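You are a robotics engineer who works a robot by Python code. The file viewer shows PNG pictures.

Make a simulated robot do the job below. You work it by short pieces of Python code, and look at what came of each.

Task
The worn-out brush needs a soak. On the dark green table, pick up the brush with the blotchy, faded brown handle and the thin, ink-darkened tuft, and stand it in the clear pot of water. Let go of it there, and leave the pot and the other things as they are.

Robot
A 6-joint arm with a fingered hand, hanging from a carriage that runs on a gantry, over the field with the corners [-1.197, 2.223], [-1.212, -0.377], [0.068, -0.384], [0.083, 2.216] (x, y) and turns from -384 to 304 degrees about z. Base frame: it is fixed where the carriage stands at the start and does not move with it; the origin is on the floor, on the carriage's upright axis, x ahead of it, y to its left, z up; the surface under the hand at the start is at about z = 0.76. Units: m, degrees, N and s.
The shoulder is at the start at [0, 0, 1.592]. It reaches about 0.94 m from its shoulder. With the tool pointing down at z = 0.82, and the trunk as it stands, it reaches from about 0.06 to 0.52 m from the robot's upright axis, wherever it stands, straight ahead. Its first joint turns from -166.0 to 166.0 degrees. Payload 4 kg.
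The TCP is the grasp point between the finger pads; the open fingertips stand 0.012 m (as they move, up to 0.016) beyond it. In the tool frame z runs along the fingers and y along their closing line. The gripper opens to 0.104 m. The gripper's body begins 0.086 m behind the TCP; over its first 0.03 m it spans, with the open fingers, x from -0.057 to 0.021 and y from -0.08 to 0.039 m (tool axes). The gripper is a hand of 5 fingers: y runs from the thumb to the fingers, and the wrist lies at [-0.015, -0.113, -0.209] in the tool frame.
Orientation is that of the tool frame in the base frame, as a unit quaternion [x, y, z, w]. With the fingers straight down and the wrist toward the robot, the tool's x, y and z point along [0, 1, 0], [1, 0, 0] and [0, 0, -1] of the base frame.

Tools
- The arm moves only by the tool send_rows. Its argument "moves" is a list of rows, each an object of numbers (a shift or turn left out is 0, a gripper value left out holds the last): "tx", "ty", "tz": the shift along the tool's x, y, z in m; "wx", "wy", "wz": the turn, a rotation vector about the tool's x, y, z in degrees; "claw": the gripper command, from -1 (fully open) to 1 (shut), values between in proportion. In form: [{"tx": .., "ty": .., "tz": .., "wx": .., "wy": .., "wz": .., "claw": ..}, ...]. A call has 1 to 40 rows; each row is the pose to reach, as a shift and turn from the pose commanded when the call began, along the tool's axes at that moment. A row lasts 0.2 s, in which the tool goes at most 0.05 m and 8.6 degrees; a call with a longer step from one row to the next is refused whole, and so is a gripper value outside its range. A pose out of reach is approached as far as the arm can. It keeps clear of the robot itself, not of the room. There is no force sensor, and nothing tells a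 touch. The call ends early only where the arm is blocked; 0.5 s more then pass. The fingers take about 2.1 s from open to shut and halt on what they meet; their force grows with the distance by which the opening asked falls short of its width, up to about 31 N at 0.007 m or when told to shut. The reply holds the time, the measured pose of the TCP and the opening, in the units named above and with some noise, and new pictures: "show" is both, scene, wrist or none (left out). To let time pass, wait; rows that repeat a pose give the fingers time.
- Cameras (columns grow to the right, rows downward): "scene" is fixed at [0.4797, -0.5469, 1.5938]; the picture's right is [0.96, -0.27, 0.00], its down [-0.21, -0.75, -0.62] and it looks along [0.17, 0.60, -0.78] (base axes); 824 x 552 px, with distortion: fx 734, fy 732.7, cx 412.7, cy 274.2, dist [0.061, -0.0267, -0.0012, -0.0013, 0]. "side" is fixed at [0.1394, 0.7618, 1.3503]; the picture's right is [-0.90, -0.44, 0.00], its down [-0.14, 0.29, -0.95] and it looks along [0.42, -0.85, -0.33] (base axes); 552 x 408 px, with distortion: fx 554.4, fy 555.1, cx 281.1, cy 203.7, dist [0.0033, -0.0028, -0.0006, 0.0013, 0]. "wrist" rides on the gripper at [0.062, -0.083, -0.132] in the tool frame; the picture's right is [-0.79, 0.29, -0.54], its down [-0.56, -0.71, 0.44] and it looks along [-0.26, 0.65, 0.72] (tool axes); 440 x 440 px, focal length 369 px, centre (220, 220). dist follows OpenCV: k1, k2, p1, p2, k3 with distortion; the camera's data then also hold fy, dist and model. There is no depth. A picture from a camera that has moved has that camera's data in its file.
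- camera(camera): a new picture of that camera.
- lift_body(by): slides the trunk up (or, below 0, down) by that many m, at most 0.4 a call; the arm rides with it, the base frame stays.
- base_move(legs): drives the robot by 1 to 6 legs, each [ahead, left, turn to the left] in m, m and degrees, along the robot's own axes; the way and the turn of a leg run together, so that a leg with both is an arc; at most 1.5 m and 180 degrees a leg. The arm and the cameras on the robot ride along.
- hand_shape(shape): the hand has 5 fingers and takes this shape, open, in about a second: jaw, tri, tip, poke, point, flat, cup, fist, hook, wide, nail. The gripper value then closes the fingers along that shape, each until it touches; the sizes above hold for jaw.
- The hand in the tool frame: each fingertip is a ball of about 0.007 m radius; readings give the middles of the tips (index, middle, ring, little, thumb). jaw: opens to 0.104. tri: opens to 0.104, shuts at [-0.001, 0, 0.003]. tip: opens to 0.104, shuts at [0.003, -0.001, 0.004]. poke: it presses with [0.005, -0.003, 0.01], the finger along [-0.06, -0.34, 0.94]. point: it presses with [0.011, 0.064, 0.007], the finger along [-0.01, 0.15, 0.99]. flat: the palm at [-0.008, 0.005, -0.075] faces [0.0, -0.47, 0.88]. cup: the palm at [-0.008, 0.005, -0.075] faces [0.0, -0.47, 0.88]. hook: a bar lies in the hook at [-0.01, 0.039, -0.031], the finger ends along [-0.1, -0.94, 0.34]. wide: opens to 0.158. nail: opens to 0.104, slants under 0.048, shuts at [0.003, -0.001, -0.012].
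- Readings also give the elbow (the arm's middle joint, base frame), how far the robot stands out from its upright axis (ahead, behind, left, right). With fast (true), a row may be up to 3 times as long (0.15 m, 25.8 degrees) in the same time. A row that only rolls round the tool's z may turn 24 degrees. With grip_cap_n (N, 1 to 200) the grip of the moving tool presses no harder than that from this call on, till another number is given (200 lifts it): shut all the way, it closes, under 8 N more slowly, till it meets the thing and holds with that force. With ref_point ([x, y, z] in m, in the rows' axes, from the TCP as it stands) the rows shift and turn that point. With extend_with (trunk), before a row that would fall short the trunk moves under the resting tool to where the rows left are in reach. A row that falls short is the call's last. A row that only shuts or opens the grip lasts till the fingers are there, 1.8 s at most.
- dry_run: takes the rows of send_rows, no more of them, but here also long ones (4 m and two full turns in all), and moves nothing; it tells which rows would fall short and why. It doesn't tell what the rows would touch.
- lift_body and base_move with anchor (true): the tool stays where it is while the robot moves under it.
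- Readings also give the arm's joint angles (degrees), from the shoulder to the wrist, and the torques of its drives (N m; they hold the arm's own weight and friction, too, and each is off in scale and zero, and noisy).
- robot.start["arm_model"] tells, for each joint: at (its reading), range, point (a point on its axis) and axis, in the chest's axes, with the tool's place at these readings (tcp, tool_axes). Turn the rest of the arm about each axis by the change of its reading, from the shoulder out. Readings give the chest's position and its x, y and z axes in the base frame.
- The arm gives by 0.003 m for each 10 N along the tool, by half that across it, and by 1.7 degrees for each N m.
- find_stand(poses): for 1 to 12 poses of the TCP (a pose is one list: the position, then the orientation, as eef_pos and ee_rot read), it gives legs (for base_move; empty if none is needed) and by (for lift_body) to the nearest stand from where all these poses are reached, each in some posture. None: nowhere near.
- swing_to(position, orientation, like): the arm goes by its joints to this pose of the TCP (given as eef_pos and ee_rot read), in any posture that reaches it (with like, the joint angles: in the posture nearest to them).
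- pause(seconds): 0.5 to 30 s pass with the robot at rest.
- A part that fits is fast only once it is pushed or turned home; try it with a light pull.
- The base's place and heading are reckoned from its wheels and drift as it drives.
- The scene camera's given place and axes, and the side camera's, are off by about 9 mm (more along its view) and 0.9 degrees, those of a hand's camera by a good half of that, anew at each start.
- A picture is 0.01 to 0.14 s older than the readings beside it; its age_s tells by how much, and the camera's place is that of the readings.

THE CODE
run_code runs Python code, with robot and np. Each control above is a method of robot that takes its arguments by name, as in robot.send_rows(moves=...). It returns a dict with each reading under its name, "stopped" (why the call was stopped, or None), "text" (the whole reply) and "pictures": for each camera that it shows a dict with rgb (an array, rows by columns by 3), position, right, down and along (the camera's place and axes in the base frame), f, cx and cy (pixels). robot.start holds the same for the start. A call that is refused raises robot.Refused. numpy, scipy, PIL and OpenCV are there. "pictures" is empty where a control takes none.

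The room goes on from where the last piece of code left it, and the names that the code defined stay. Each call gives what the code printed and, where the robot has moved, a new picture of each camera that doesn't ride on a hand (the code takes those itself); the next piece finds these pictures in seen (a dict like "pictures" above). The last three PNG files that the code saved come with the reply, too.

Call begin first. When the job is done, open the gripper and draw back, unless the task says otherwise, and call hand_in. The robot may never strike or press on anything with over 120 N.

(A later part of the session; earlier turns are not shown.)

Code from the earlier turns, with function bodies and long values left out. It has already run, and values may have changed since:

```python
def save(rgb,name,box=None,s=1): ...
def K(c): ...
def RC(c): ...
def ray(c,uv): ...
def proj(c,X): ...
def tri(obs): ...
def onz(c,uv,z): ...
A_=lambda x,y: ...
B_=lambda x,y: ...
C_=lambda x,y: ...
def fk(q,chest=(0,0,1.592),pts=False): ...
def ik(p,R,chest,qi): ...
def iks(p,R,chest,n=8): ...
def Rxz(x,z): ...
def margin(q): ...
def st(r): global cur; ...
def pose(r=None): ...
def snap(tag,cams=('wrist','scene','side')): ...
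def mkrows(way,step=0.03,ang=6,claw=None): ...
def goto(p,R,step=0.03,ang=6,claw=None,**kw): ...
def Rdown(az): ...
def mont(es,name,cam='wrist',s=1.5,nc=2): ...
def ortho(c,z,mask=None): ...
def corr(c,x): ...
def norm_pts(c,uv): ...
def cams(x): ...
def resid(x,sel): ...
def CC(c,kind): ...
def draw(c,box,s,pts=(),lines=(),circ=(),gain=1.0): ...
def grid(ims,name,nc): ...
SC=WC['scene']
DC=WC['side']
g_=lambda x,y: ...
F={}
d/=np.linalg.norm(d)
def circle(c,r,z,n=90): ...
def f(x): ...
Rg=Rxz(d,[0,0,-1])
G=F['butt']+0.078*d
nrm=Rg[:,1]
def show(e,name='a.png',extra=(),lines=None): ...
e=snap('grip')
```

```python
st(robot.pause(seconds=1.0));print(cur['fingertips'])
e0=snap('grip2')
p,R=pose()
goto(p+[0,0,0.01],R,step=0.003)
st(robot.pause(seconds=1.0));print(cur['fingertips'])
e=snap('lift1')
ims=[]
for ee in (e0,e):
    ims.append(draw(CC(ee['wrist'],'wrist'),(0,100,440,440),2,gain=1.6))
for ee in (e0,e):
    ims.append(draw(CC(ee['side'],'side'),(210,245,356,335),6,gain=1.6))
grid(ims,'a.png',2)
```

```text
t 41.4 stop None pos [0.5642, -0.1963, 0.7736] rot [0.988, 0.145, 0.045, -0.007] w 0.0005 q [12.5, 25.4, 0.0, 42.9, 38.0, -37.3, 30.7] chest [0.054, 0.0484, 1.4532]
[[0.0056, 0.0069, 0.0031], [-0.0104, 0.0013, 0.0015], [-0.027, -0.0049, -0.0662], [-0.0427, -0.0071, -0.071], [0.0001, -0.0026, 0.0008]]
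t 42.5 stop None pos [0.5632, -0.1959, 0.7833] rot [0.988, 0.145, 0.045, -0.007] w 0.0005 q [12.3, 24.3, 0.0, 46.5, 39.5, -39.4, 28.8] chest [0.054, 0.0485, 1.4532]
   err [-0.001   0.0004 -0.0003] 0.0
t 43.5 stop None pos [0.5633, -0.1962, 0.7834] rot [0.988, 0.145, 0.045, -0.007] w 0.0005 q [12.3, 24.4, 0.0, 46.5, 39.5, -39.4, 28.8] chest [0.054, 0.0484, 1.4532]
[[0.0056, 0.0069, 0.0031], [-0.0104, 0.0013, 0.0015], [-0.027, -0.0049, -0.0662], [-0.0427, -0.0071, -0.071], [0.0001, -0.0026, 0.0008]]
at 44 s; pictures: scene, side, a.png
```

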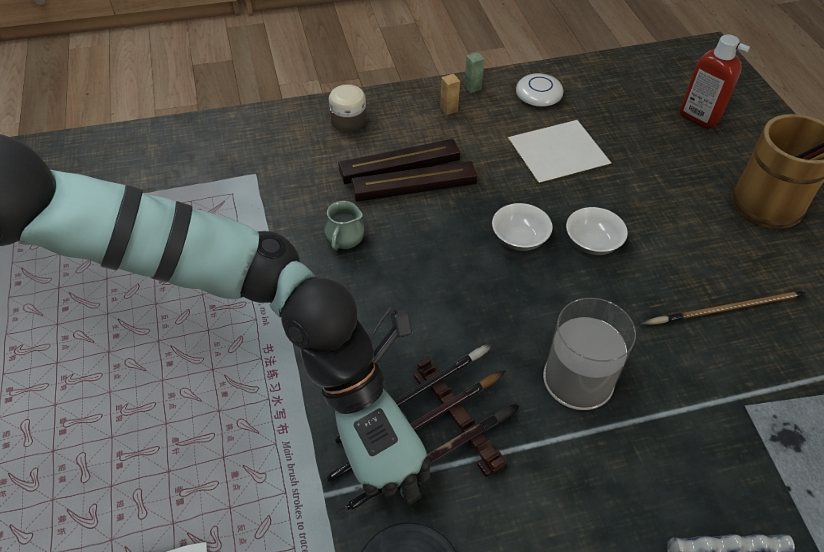

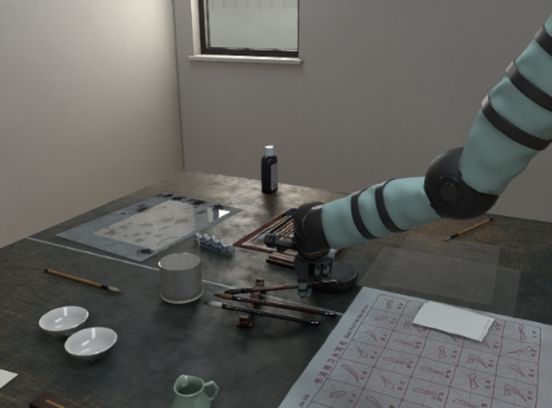

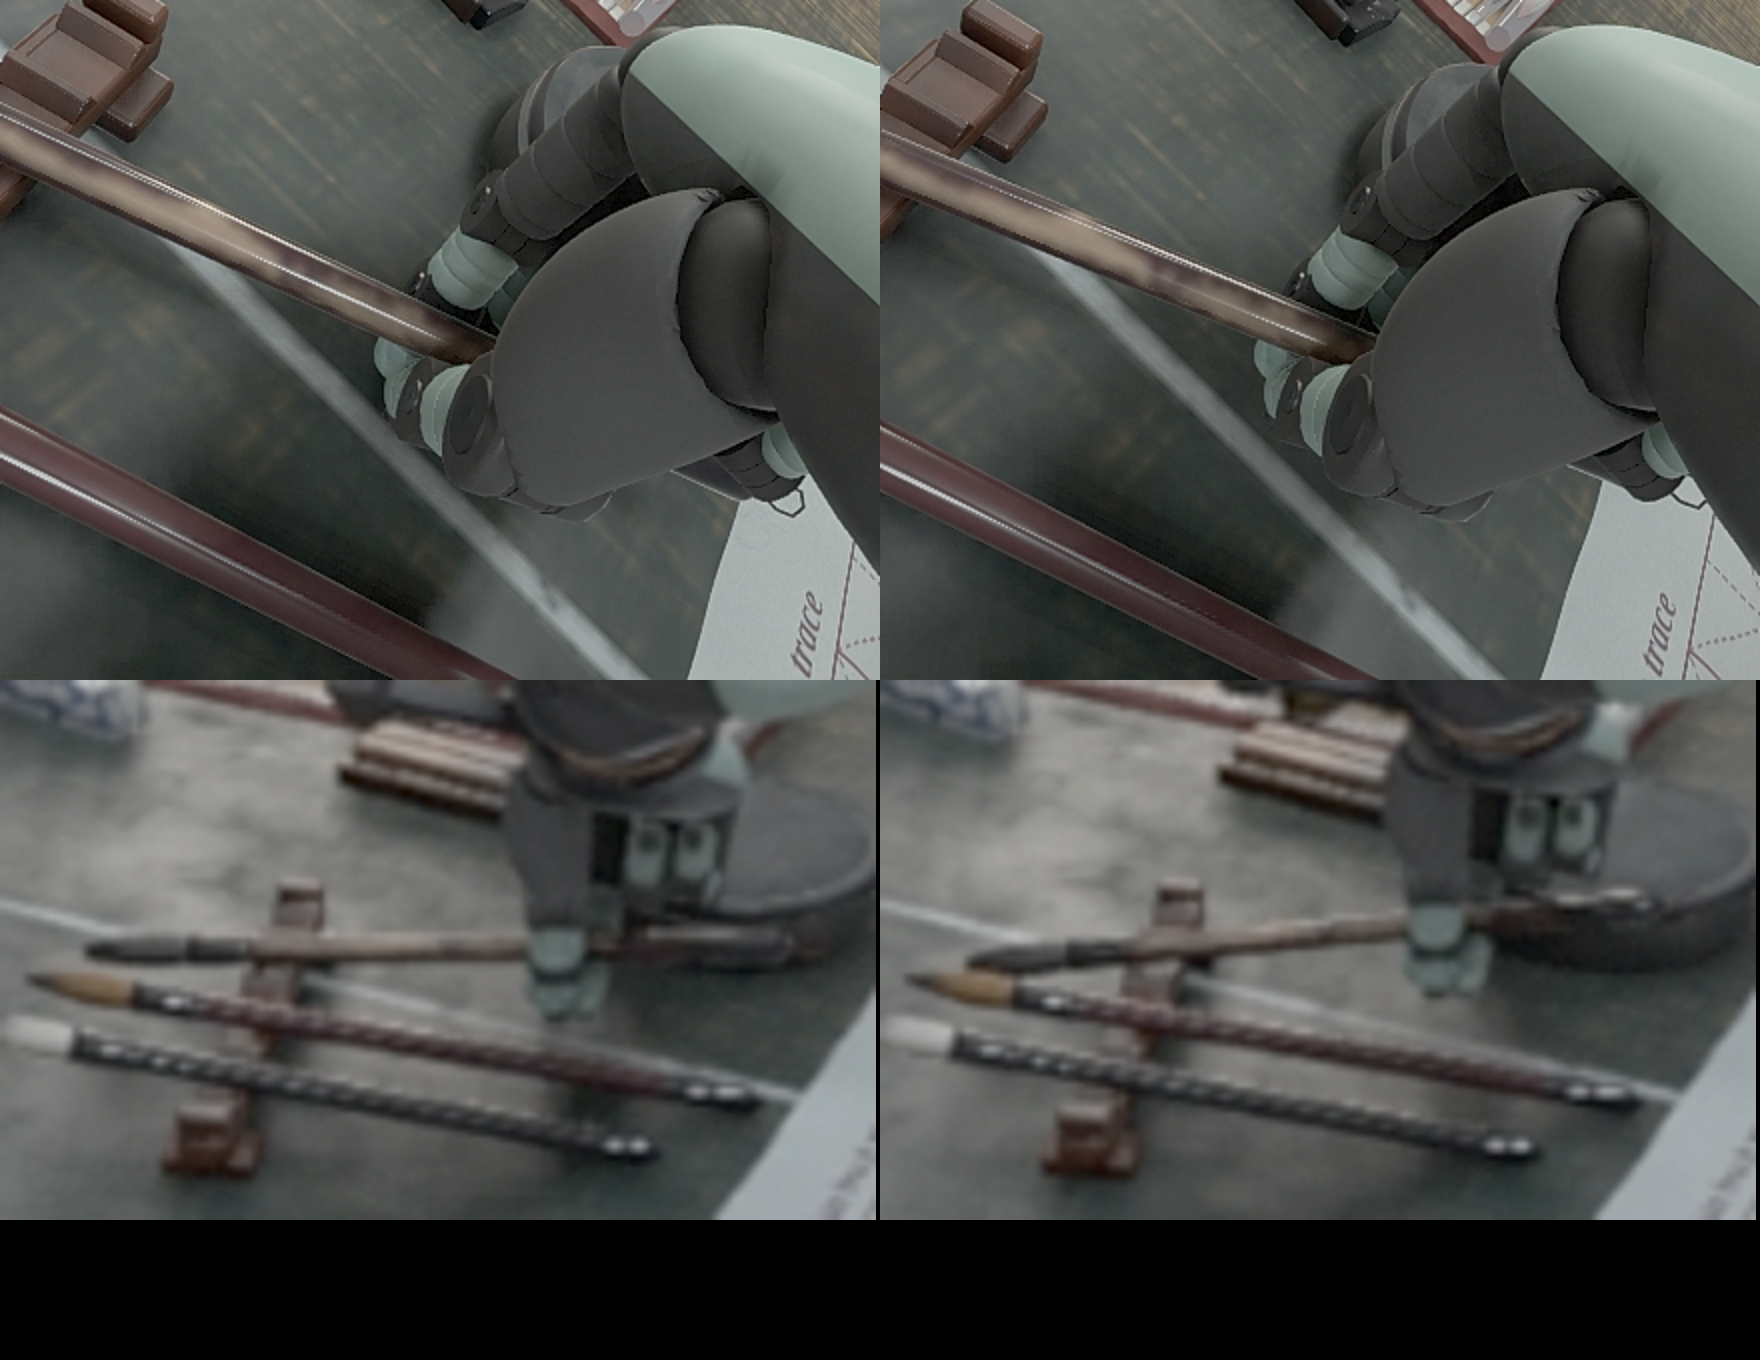

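```python
p,R=pose()
goto(p+[0,0,-0.0105],R,step=0.003)
ims=[]
for cl in (0.93,0.86,0.79,0.72,0.62,0.4):
    st(robot.send_rows(moves=[{'claw':cl}]*2,grip_cap_n=4));print(cl,[cur['fingertips'][i] for i in (0,1,4)])
    e=snap('open%.2f'%cl)
    ims.append(draw(CC(e['wrist'],'wrist'),(0,100,440,440),1.4,gain=1.6,lines=[np.array([F['butt'],F['tip']])]))
grid(ims,'b.png',3)
show(e)
```

```text
t 45.9 stop None pos [0.5641, -0.1959, 0.7723] rot [0.988, 0.145, 0.045, -0.007] w 0.0005 q [12.5, 25.5, 0.0, 42.4, 37.8, -37.1, 31.1] chest [0.054, 0.0484, 1.4532]
   err [ 0.0008  0.0003 -0.0006] 0.0
t 46.9 stop None pos [0.5641, -0.1957, 0.7726] rot [0.988, 0.145, 0.045, -0.007] w 0.0019 q [12.5, 25.4, 0.0, 42.6, 37.9, -37.1, 31.0] chest [0.054, 0.0484, 1.4532]
0.93 [[0.0051, 0.0086, 0.0036], [-0.01, 0.0087, 0.0037], [0.0002, -0.0087, 0.0033]]
t 47.8 stop None pos [0.5641, -0.1956, 0.7728] rot [0.988, 0.145, 0.045, -0.007] w 0.0058 q [12.4, 25.4, 0.0, 42.6, 38.0, -37.2, 30.9] chest [0.054, 0.0485, 1.4532]
0.86 [[0.0055, 0.0103, 0.0043], [-0.0101, 0.0125, 0.0039], [-0.0003, -0.0107, 0.0028]]
t 48.9 stop None pos [0.5645, -0.196, 0.7722] rot [0.988, 0.145, 0.045, -0.007] w 0.009 q [12.4, 25.4, 0.0, 42.7, 38.1, -37.2, 30.9] chest [0.0541, 0.0485, 1.4532]
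0.79 [[0.0064, 0.013, 0.0034], [-0.0098, 0.013, 0.004], [-0.0006, -0.0139, 0.0028]]
t 50.0 stop None pos [0.5645, -0.196, 0.7722] rot [0.988, 0.145, 0.045, -0.007] w 0.0128 q [12.4, 25.4, 0.0, 42.7, 38.1, -37.2, 30.9] chest [0.0541, 0.0485, 1.4532]
0.72 [[0.0073, 0.0149, 0.0034], [-0.01, 0.0165, 0.0036], [-0.0002, -0.0152, 0.0027]]
t 51.4 stop None pos [0.5645, -0.196, 0.7723] rot [0.988, 0.145, 0.045, -0.007] w 0.0185 q [12.4, 25.4, 0.0, 42.7, 38.1, -37.2, 30.9] chest [0.0541, 0.0485, 1.4532]
0.62 [[0.0072, 0.0177, 0.004], [-0.0099, 0.0174, 0.0044], [-0.0006, -0.0184, 0.0027]]
t 52.7 stop None pos [0.5647, -0.1963, 0.7725] rot [0.988, 0.145, 0.045, -0.006] w 0.0318 q [12.4, 25.4, 0.0, 42.7, 38.1, -37.2, 30.8] chest [0.0541, 0.0484, 1.4532]
0.4 [[0.0077, 0.0238, 0.0043], [-0.011, 0.0246, 0.0042], [-0.0005, -0.0241, 0.003]]
at 53 s; pictures: scene, side, b.png, a.png
```

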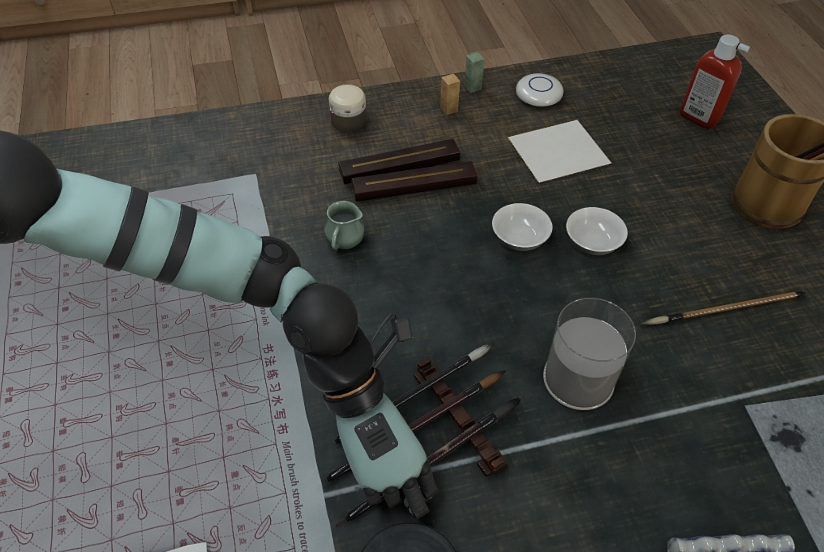

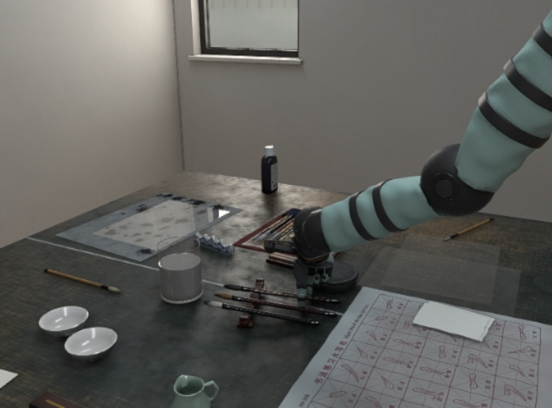

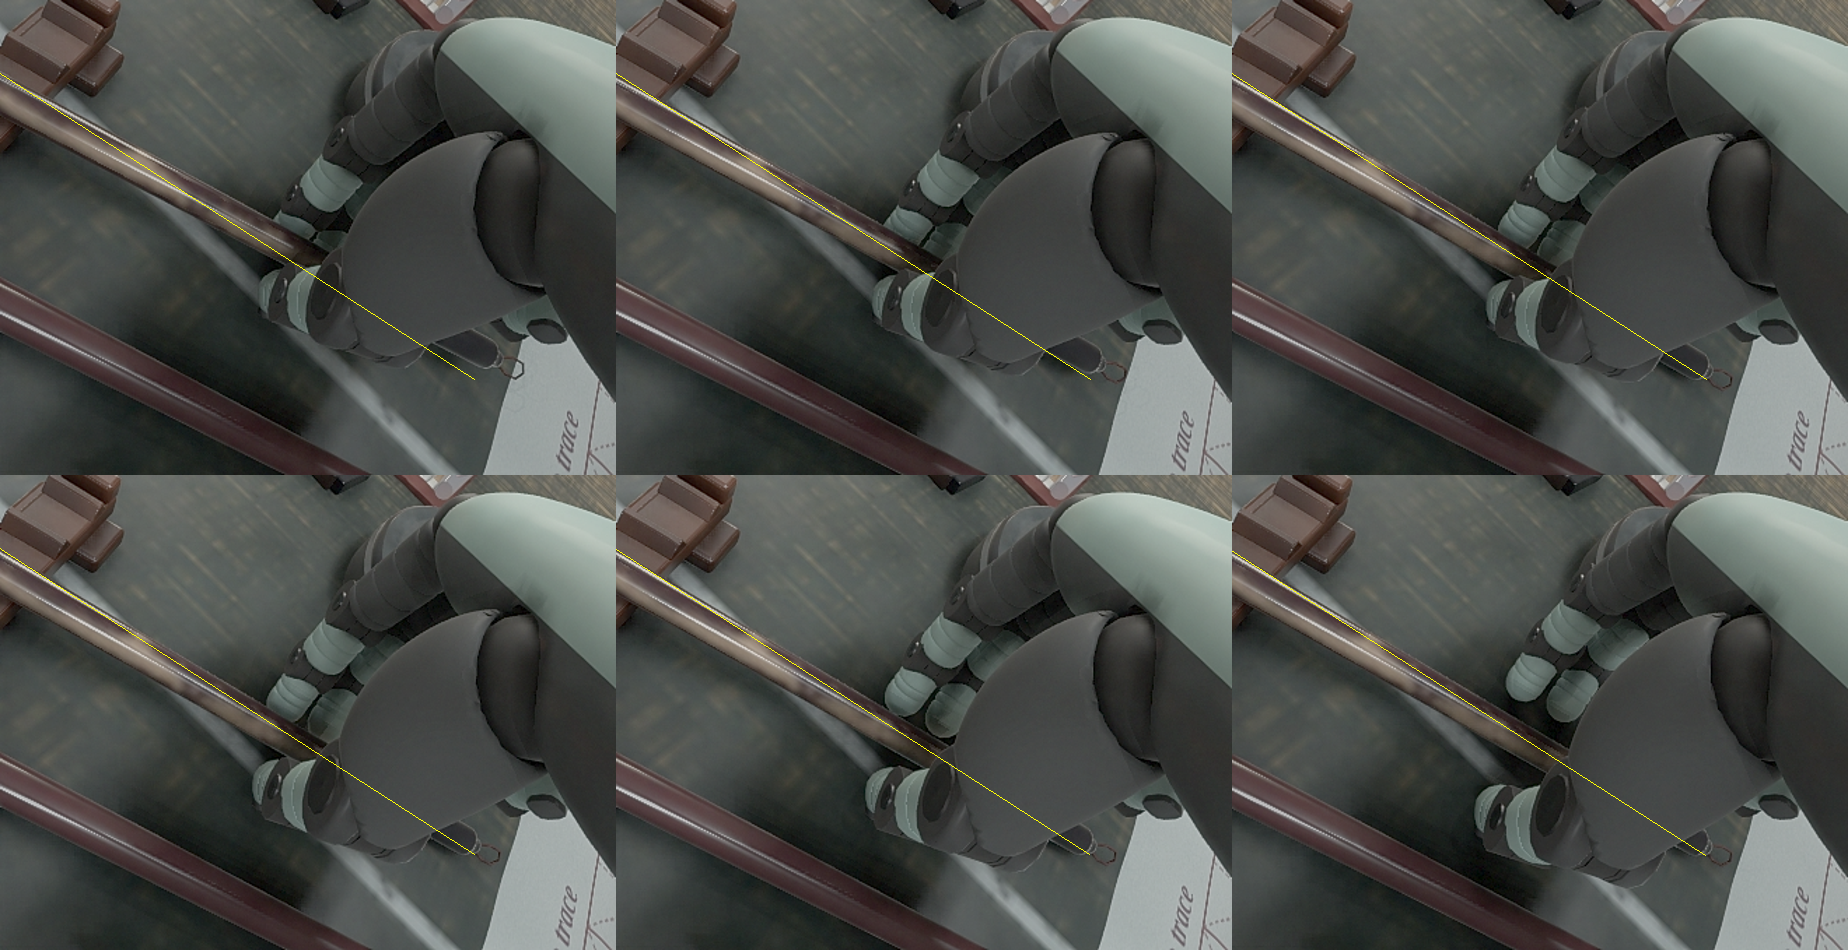

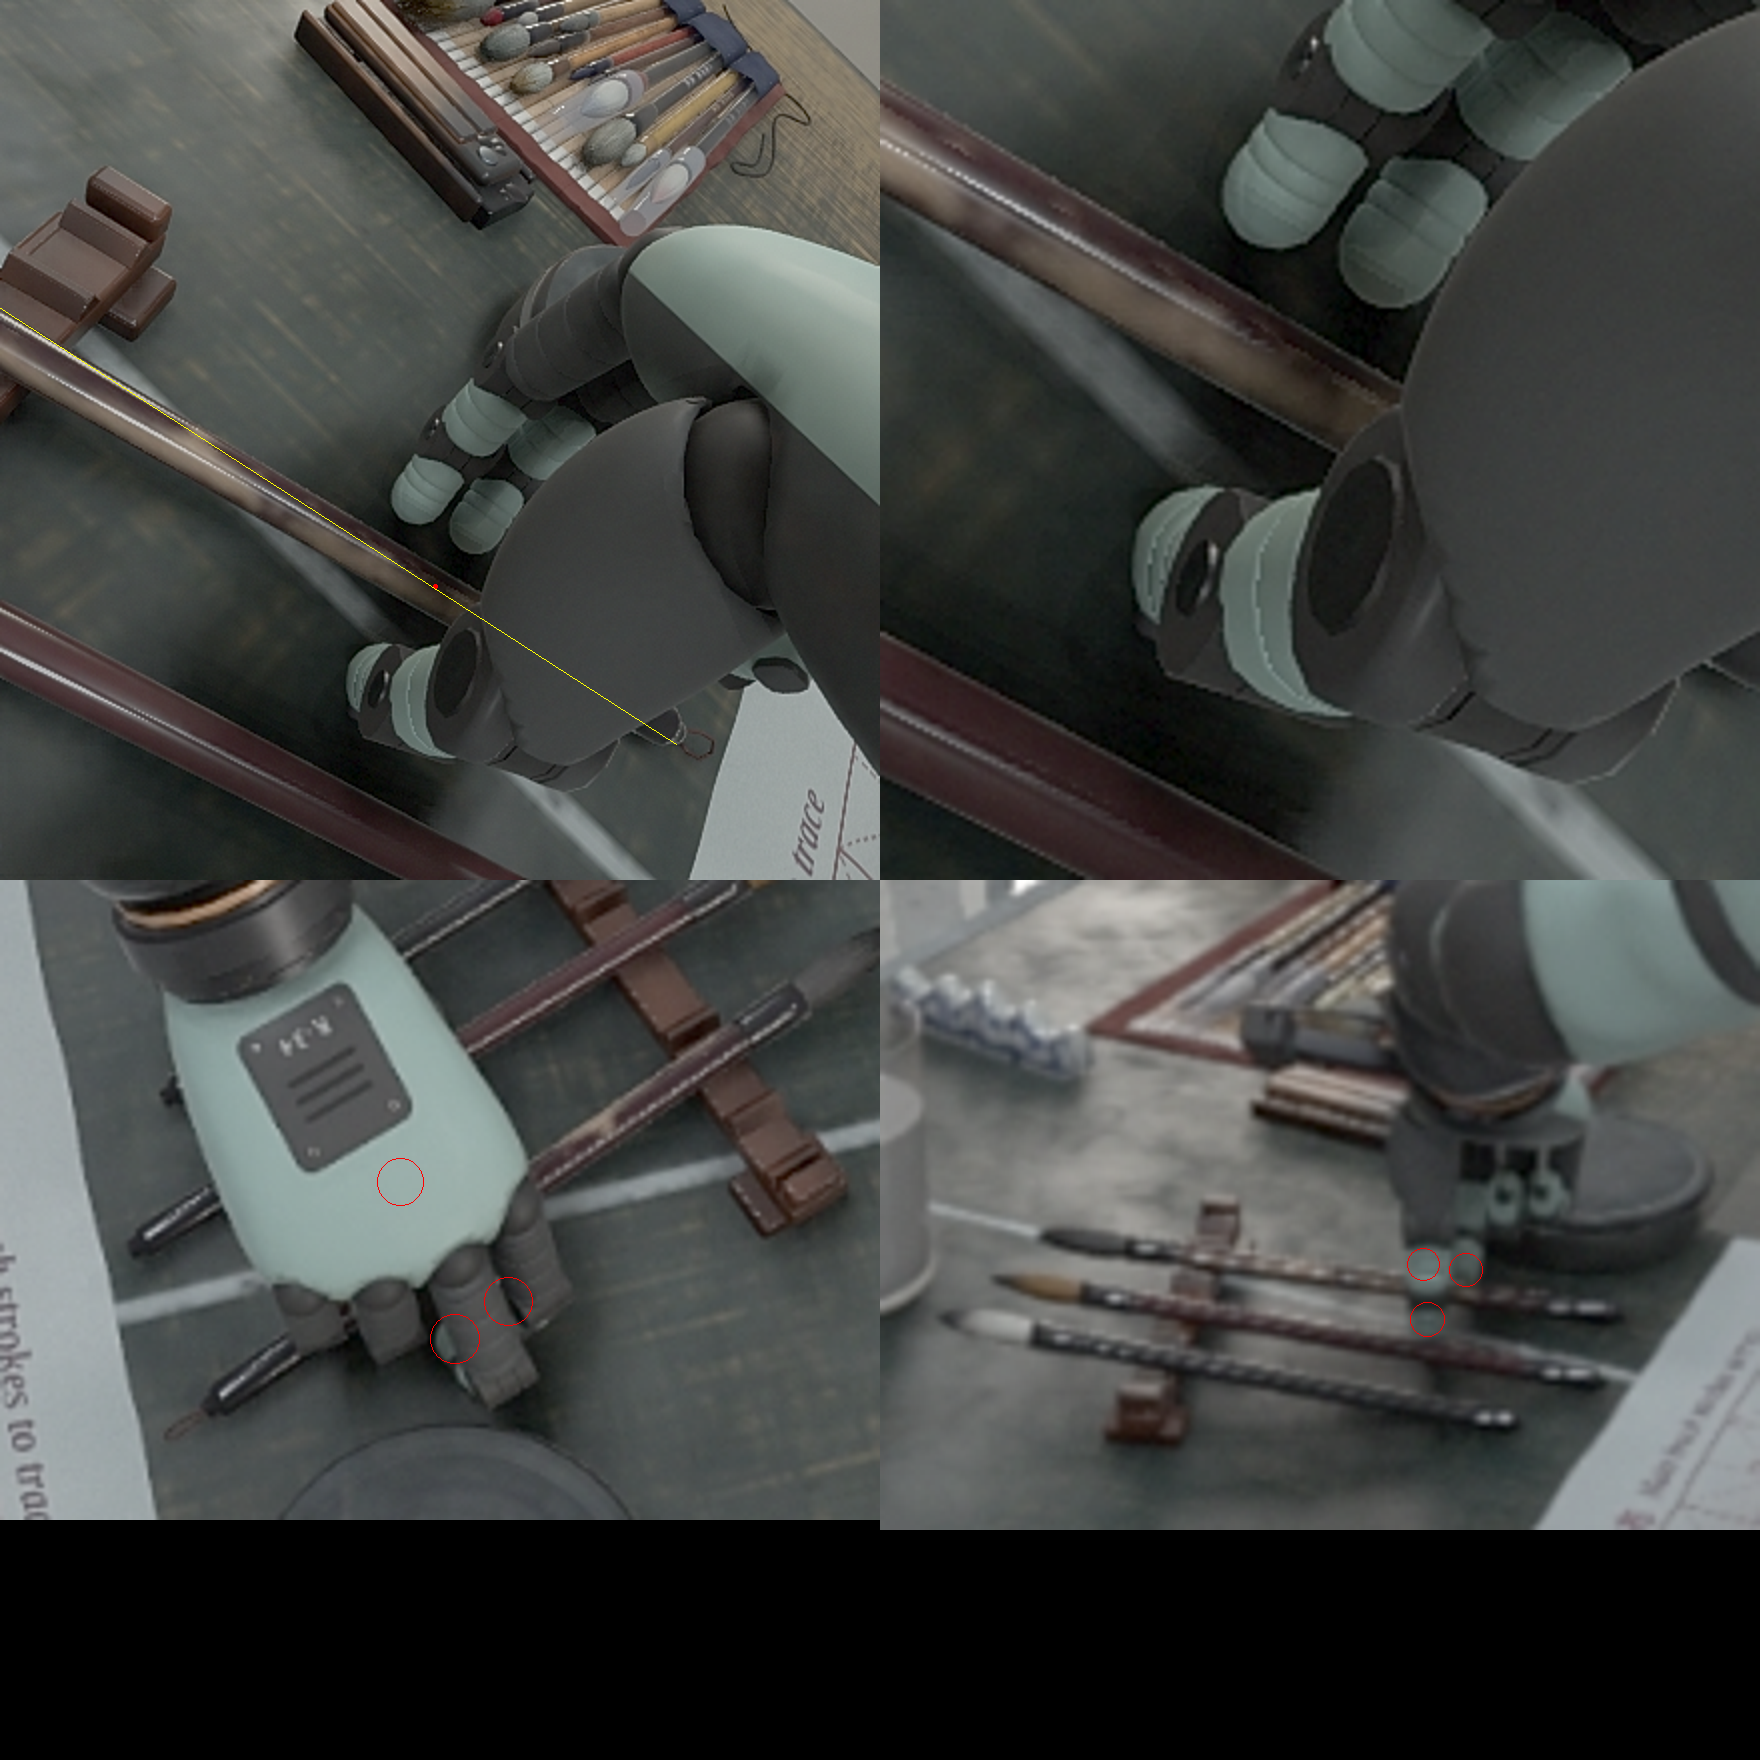

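```python
p,R=pose()
goto(p+[0,0,0.035],R,step=0.008)
st(robot.pause(seconds=0.5))
e=snap('re')
L=[np.array([F['butt'],F['tip']])]
draw(CC(e['scene'],'scene'),(330,385,540,535),7,gain=1.6).save('a.png')
draw(CC(e['side'],'side'),(215,260,355,320),10,gain=1.6).save('b.png')
draw(CC(e['wrist'],'wrist'),(0,150,440,440),3,gain=1.6).save('c.png')
```

```text
t 54.2 stop None pos [0.5649, -0.1961, 0.8067] rot [0.988, 0.145, 0.045, -0.007] w 0.0312 q [11.8, 22.8, 0.0, 53.8, 43.1, -43.8, 23.8] chest [0.054, 0.0484, 1.4532]
   err [ 0.0002  0.0002 -0.0008] 0.11
t 54.8 stop None pos [0.565, -0.196, 0.8068] rot [0.988, 0.145, 0.045, -0.007] w 0.0312 q [11.8, 22.8, 0.0, 53.8, 43.2, -43.8, 23.8] chest [0.054, 0.0484, 1.4532]
at 55 s; pictures: scene, side, a.png, b.png, c.png
```

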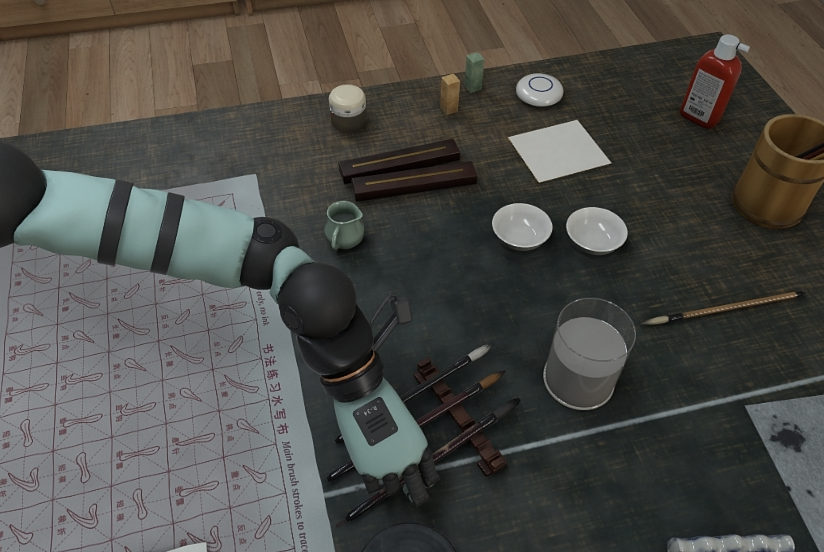

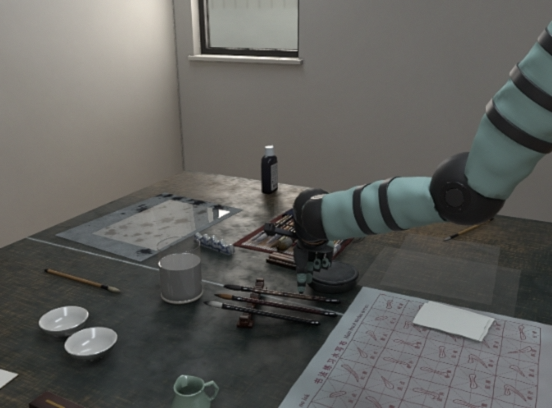

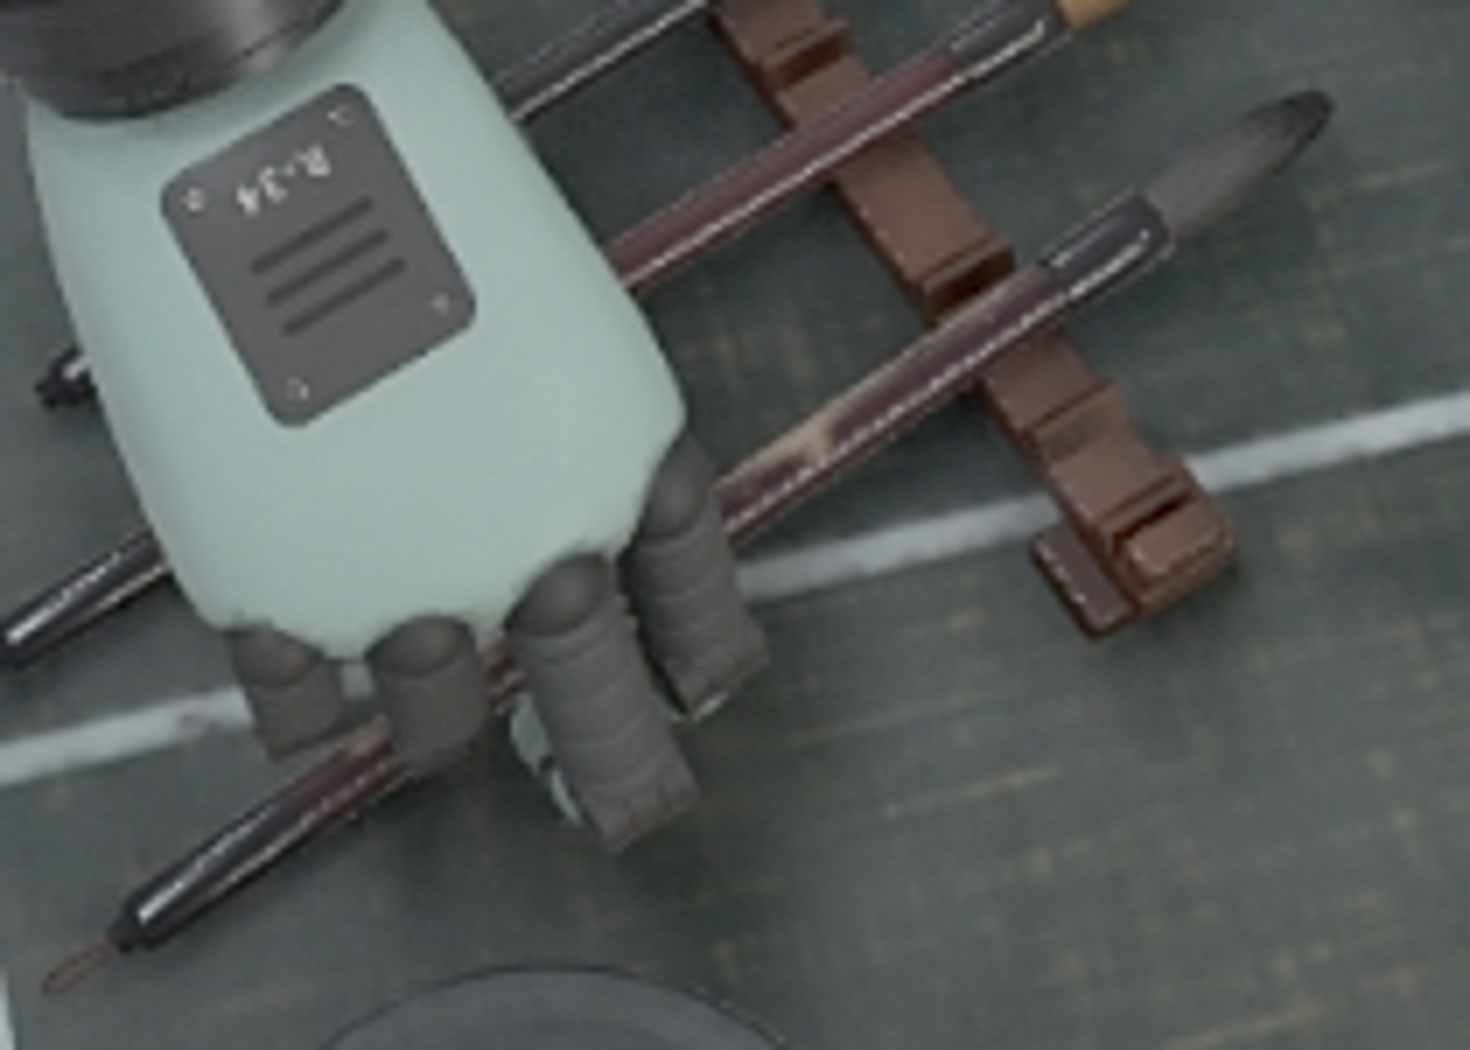

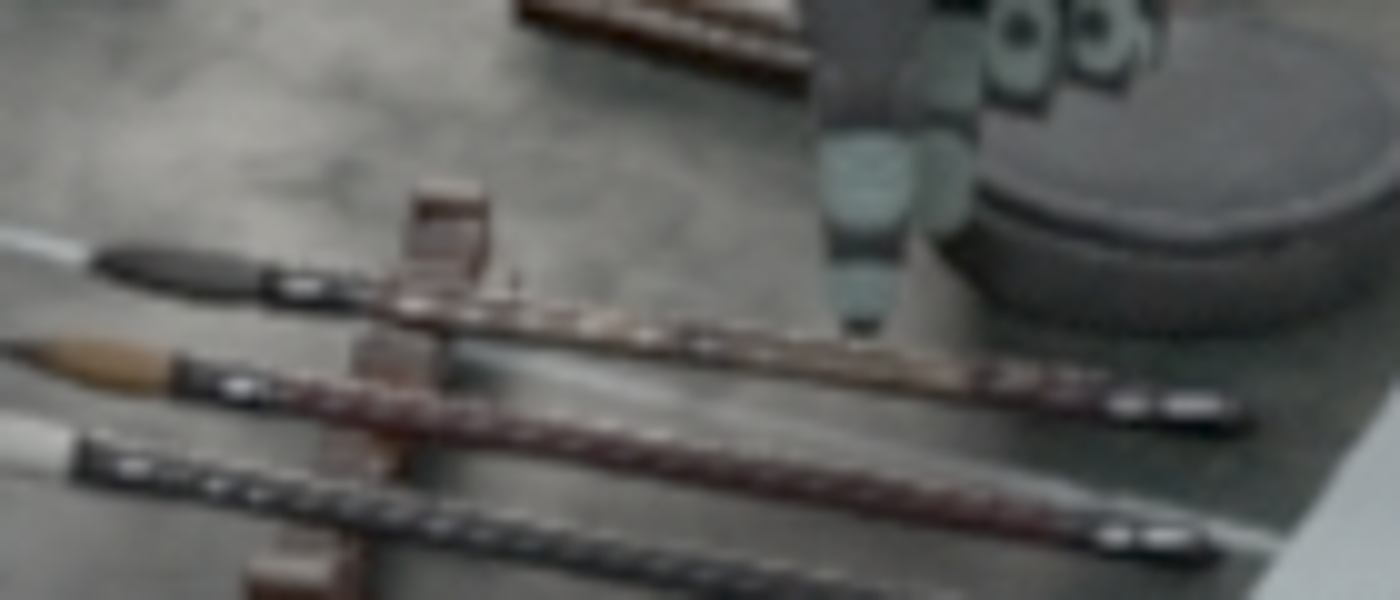

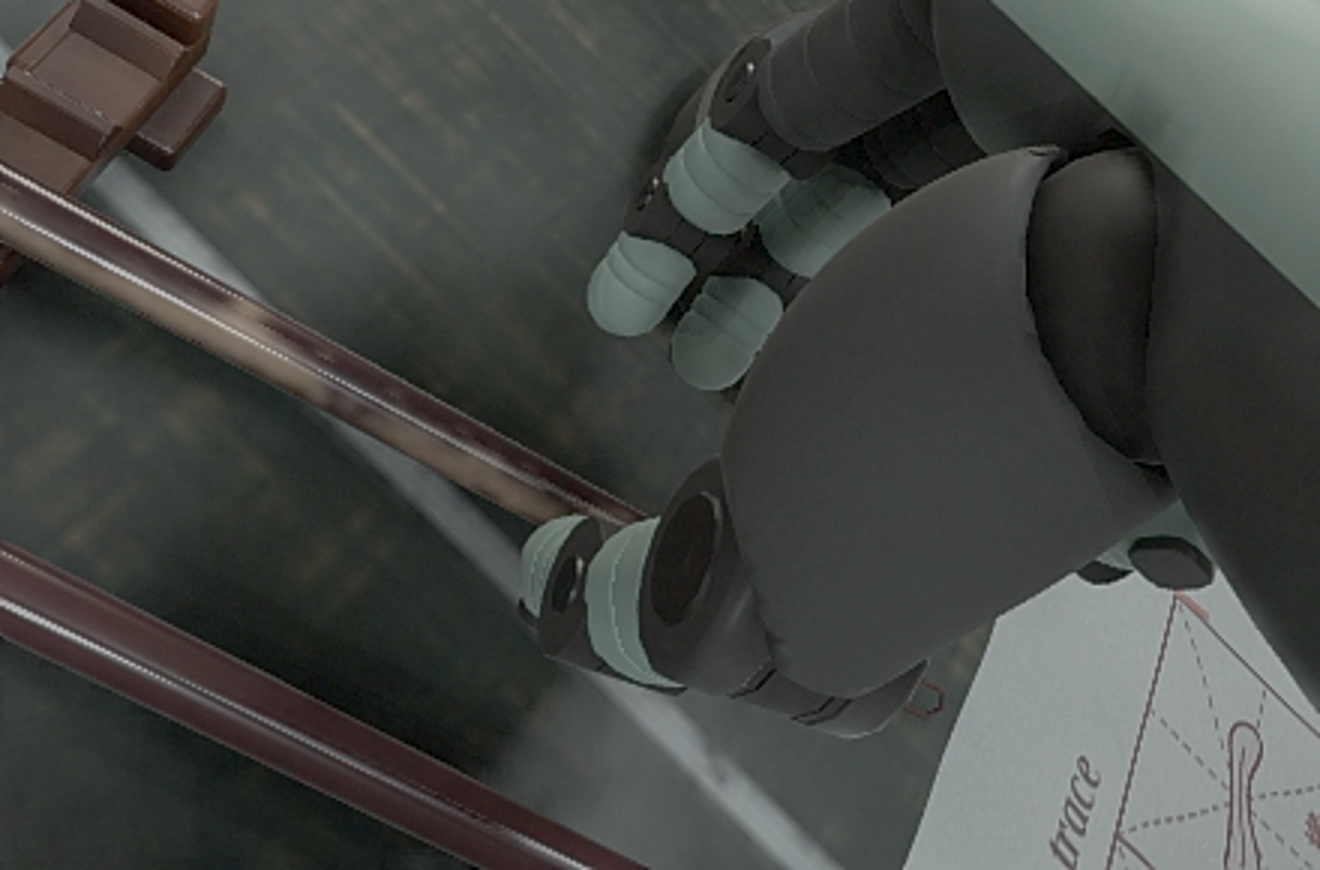

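```python
a_=lambda x,y:(330+x/7-.5,385+y/7-.5)
b_=lambda x,y:(215+x/10-.5,260+y/10-.5)
c_=lambda x,y:(x/3-.5,150+y/3-.5)
F0=dict(F)
for k,(a,b) in {'butt':((130,930),(1245,415)),'fer':((1160,215),(262,280)),'tip':((1330,100),(88,262))}.items():
    F[k],er=tri([(SC,a_(*a)),(DC,b_(*b))]);print(k,F[k],er,F0[k])
d=F['fer']-F['butt'];d/=np.linalg.norm(d);print(d,np.degrees(np.arctan2(d[1],d[0])),np.degrees(np.arcsin(d[2])))
wc=CC(e['wrist'],'wrist')
for uv in (c_(0,203),c_(300,364),c_(550,497)):
    o,v=ray(wc,uv);n=np.cross(v,d);n/=np.linalg.norm(n);print('miss',(F['butt']-o)@n,n)
Rg=Rxz(d,[0,0,-1]);G=F['butt']+0.097*d;print(G)
goto(G+[0,0,0.03],Rg,step=0.008)
goto(G+[0,0,0.014],Rg,step=0.006)
goto(G+[0,0,0.0052],Rg,step=0.003)
st(robot.pause(seconds=0.5))
e=snap('at2')
print(e['R'].T@(G-e['p']),e['R'].T@d)
show(e)
```

```text
butt [ 0.4914 -0.2225  0.764 ] [0.0003, 0.0003] [ 0.4898 -0.2191  0.7639]
fer [ 0.6896 -0.1514  0.7841] [0.0002, 0.0002] [ 0.6904 -0.1578  0.7848]
tip [ 0.7254 -0.1384  0.7864] [0.0004, 0.0004] [ 0.7279 -0.1475  0.7869]
[0.937  0.3362 0.0951] 19.737952287346715 5.459809903462655
miss 0.0020048405621359497 [ 0.2671 -0.8648  0.4252]
miss 0.0019435102728965678 [ 0.267  -0.8647  0.4255]
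miss 0.0017120402529763022 [ 0.2668 -0.8642  0.4266]
[ 0.5823 -0.1899  0.7732]
t 55.7 stop None pos [0.5823, -0.191, 0.8037] rot [0.984, 0.169, 0.05, -0.009] w 0.0312 q [11.7, 24.6, 0.0, 50.3, 39.4, -42.0, 25.4] chest [0.0541, 0.0484, 1.4532]
   err [ 0.     -0.0011  0.0005] 0.44
t 56.8 stop None pos [0.5819, -0.1895, 0.788] rot [0.984, 0.173, 0.046, -0.012] w 0.0312 q [12.0, 25.8, 0.0, 45.3, 37.1, -39.3, 27.9] chest [0.054, 0.0484, 1.4532]
   err [-0.0004  0.0004  0.0008] 0.5
t 58.0 stop None pos [0.5815, -0.1891, 0.7778] rot [0.984, 0.169, 0.048, -0.006] w 0.0312 q [11.9, 27.0, 0.0, 40.9, 36.3, -36.2, 30.4] chest [0.0539, 0.0485, 1.4532]
   err [-0.0008  0.0008 -0.0006] 0.37
t 58.5 stop None pos [0.5817, -0.1895, 0.7782] rot [0.984, 0.169, 0.048, -0.006] w 0.0312 q [11.9, 27.0, 0.0, 40.9, 36.3, -36.2, 30.3] chest [0.054, 0.0484, 1.4532]
[-0.0001  0.0005  0.005 ] [ 1.     -0.0041  0.0014]
at 58 s; pictures: scene, side, a.png
```

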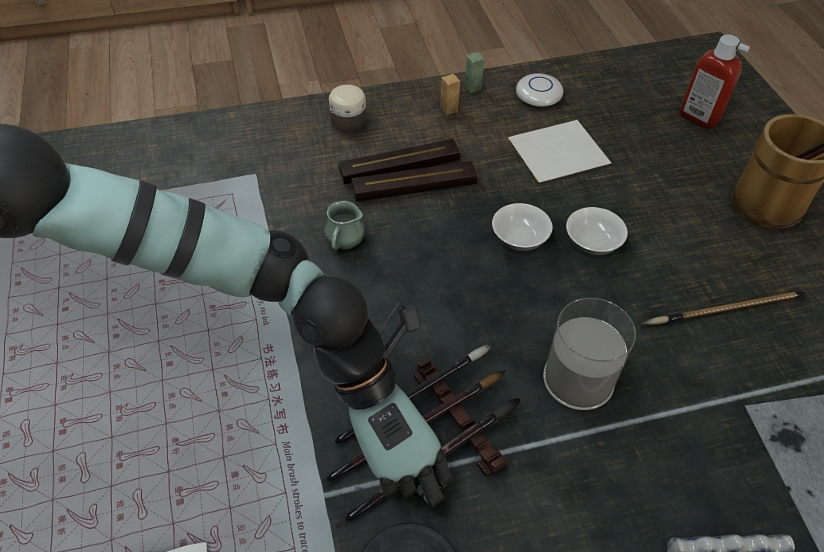

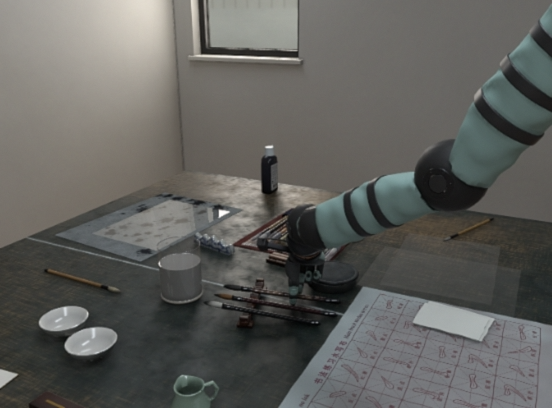

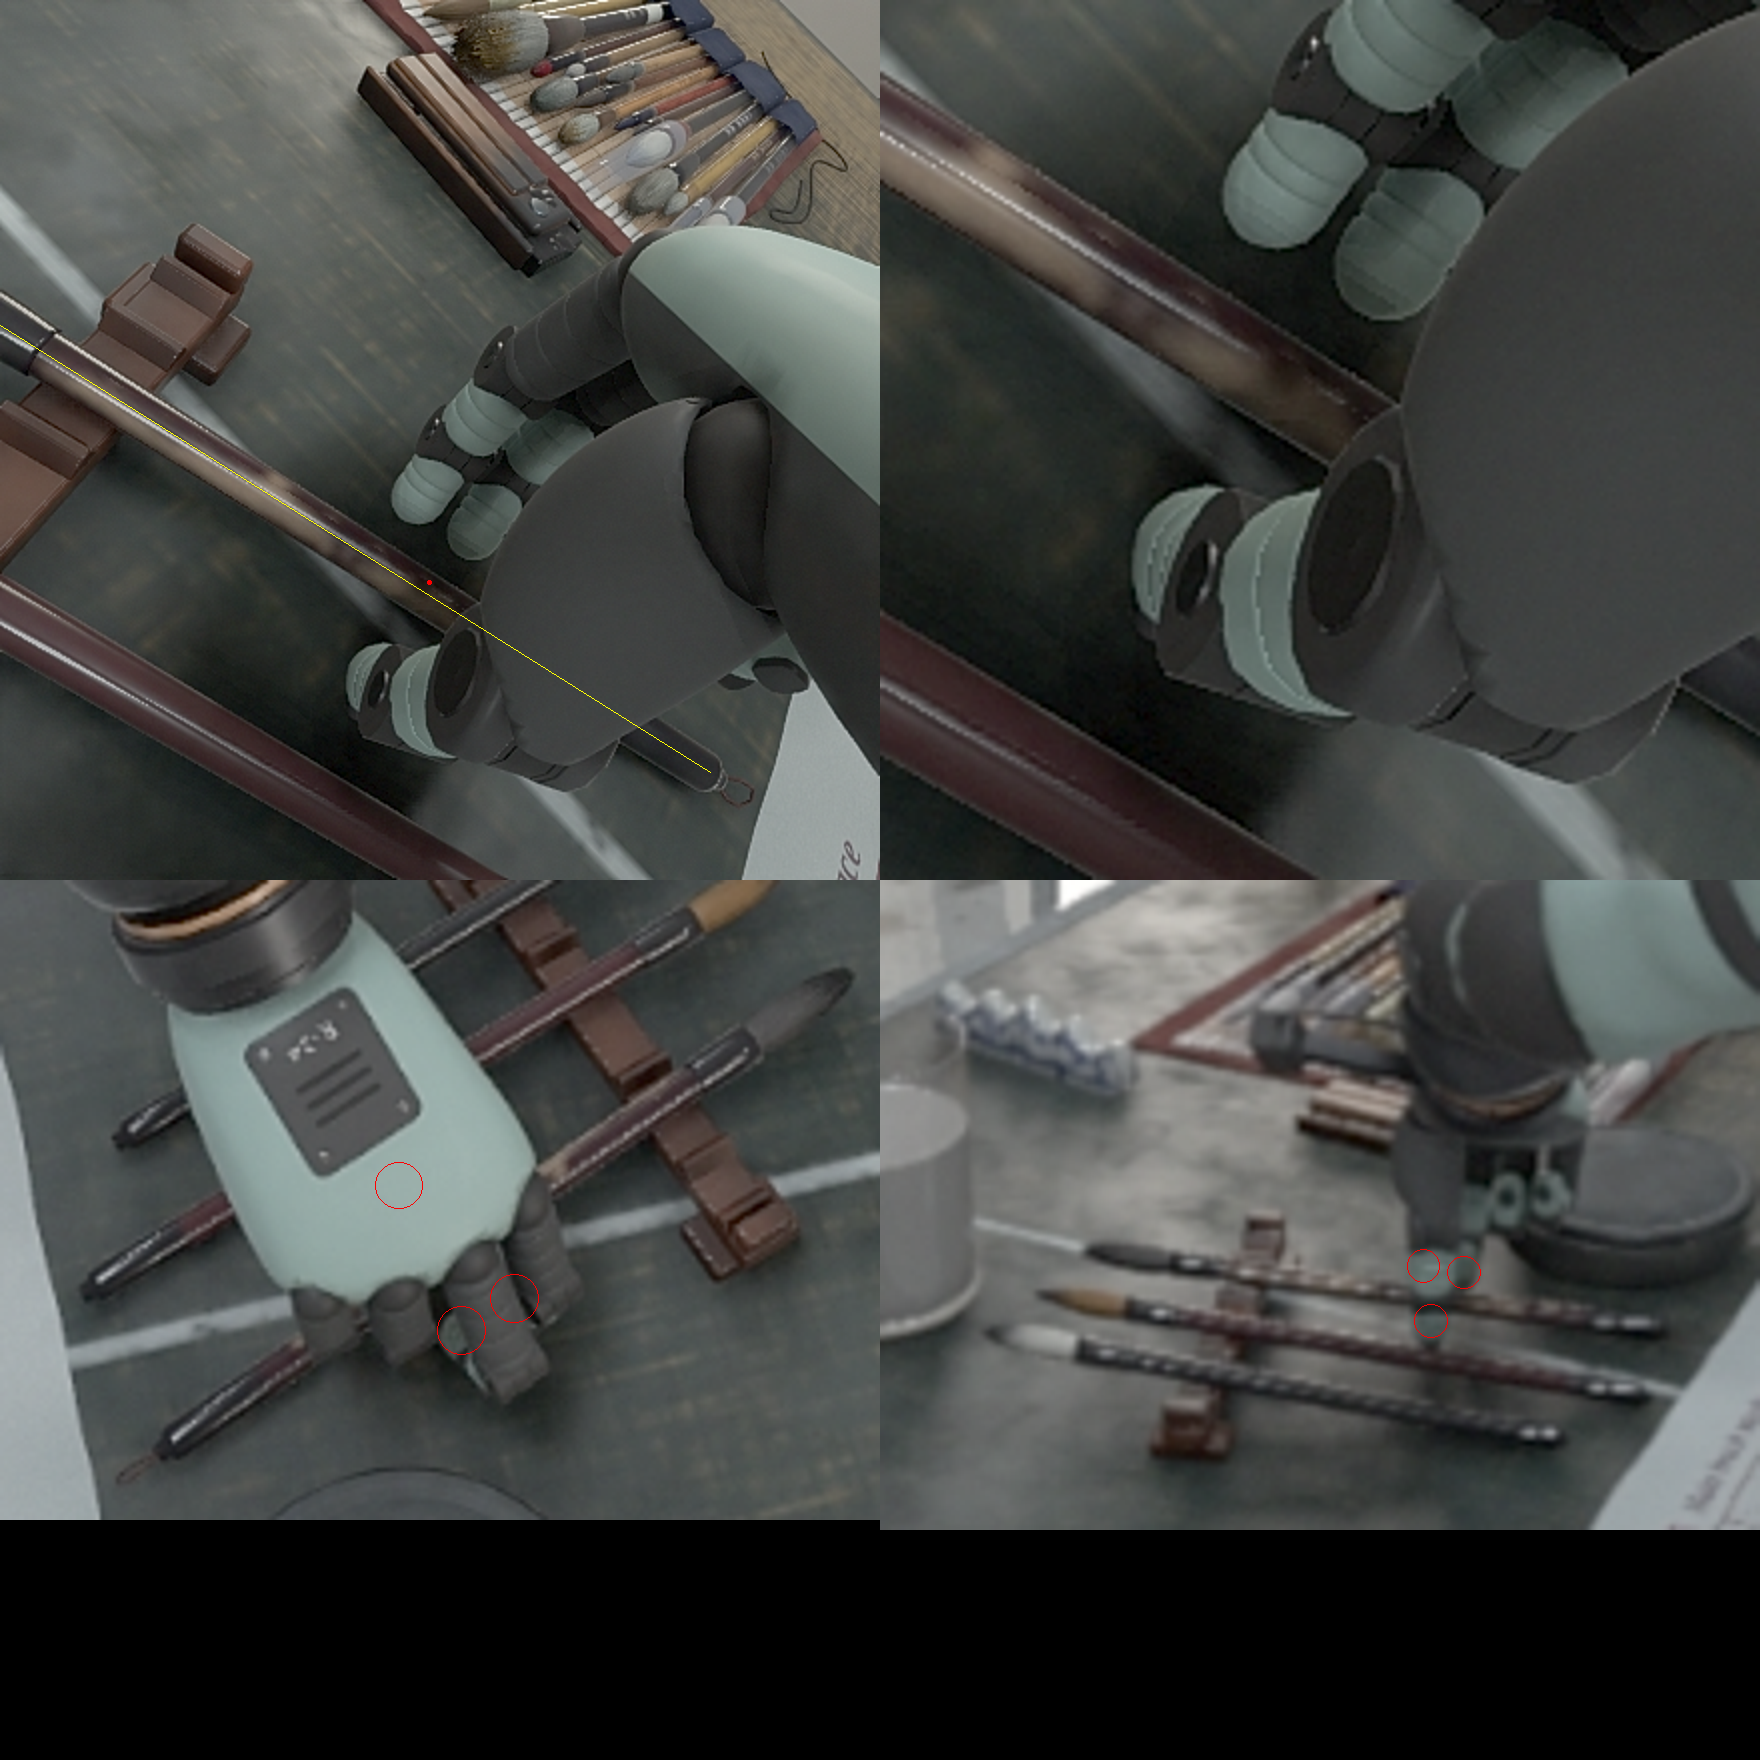

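```python
ims=[]
def wz(e,s=2.6): return draw(CC(e['wrist'],'wrist'),(60,190,300,370),s,gain=1.6,lines=[np.array([F['butt'],F['tip']])])
for cl in (0.68,0.76,0.83,0.9):
    st(robot.send_rows(moves=[{'claw':cl}]*2,grip_cap_n=4));print(cl,[cur['fingertips'][i] for i in (0,1,4)])
    e=snap('close%.2f'%cl);ims.append(wz(e))
for k in range(2):
    st(robot.pause(seconds=2));print([cur['fingertips'][i] for i in (0,1,4)])
    e=snap('hold');ims.append(wz(e))
grid(ims,'b.png',3)
```

```text
t 59.8 stop None pos [0.5816, -0.1895, 0.7782] rot [0.984, 0.169, 0.048, -0.006] w 0.0171 q [11.9, 27.0, 0.0, 40.9, 36.3, -36.2, 30.3] chest [0.054, 0.0484, 1.4532]
0.68 [[0.007, 0.0171, 0.0045], [-0.0096, 0.0154, 0.0046], [0.0006, -0.0163, 0.0025]]
t 60.8 stop None pos [0.5817, -0.1895, 0.7782] rot [0.984, 0.169, 0.048, -0.006] w 0.0126 q [11.9, 27.0, 0.0, 40.9, 36.3, -36.2, 30.3] chest [0.054, 0.0484, 1.4532]
0.76 [[0.007, 0.0133, 0.0034], [-0.0095, 0.0124, 0.0035], [0.0004, -0.0136, 0.003]]
t 61.8 stop None pos [0.5816, -0.1895, 0.7781] rot [0.984, 0.169, 0.048, -0.006] w 0.0124 q [11.9, 27.0, 0.0, 40.9, 36.3, -36.2, 30.3] chest [0.054, 0.0484, 1.4532]
0.83 [[0.007, 0.0117, 0.0029], [-0.0097, 0.012, 0.0035], [-0.0002, -0.0105, 0.0016]]
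t 62.4 stop None pos [0.5816, -0.1895, 0.7782] rot [0.984, 0.169, 0.048, -0.006] w 0.0111 q [11.9, 27.0, 0.0, 40.9, 36.3, -36.2, 30.4] chest [0.054, 0.0484, 1.4532]
0.9 [[0.0069, 0.0121, 0.0046], [-0.0097, 0.012, 0.0035], [-0.0002, -0.0105, 0.0016]]
t 64.6 stop None pos [0.5816, -0.1895, 0.7782] rot [0.984, 0.169, 0.048, -0.006] w 0.0111 q [11.9, 27.0, 0.0, 41.0, 36.3, -36.2, 30.4] chest [0.054, 0.0484, 1.4532]
[[0.0069, 0.0121, 0.0046], [-0.0097, 0.012, 0.0035], [-0.0002, -0.0105, 0.0016]]
t 66.8 stop None pos [0.5817, -0.1896, 0.7782] rot [0.984, 0.169, 0.048, -0.006] w 0.0082 q [11.9, 27.0, 0.0, 41.0, 36.3, -36.2, 30.3] chest [0.054, 0.0484, 1.4532]
[[0.0056, 0.0107, 0.0026], [-0.0099, 0.0111, 0.0045], [0.0007, -0.0115, 0.0032]]
at 67 s; pictures: scene, side, b.png
```

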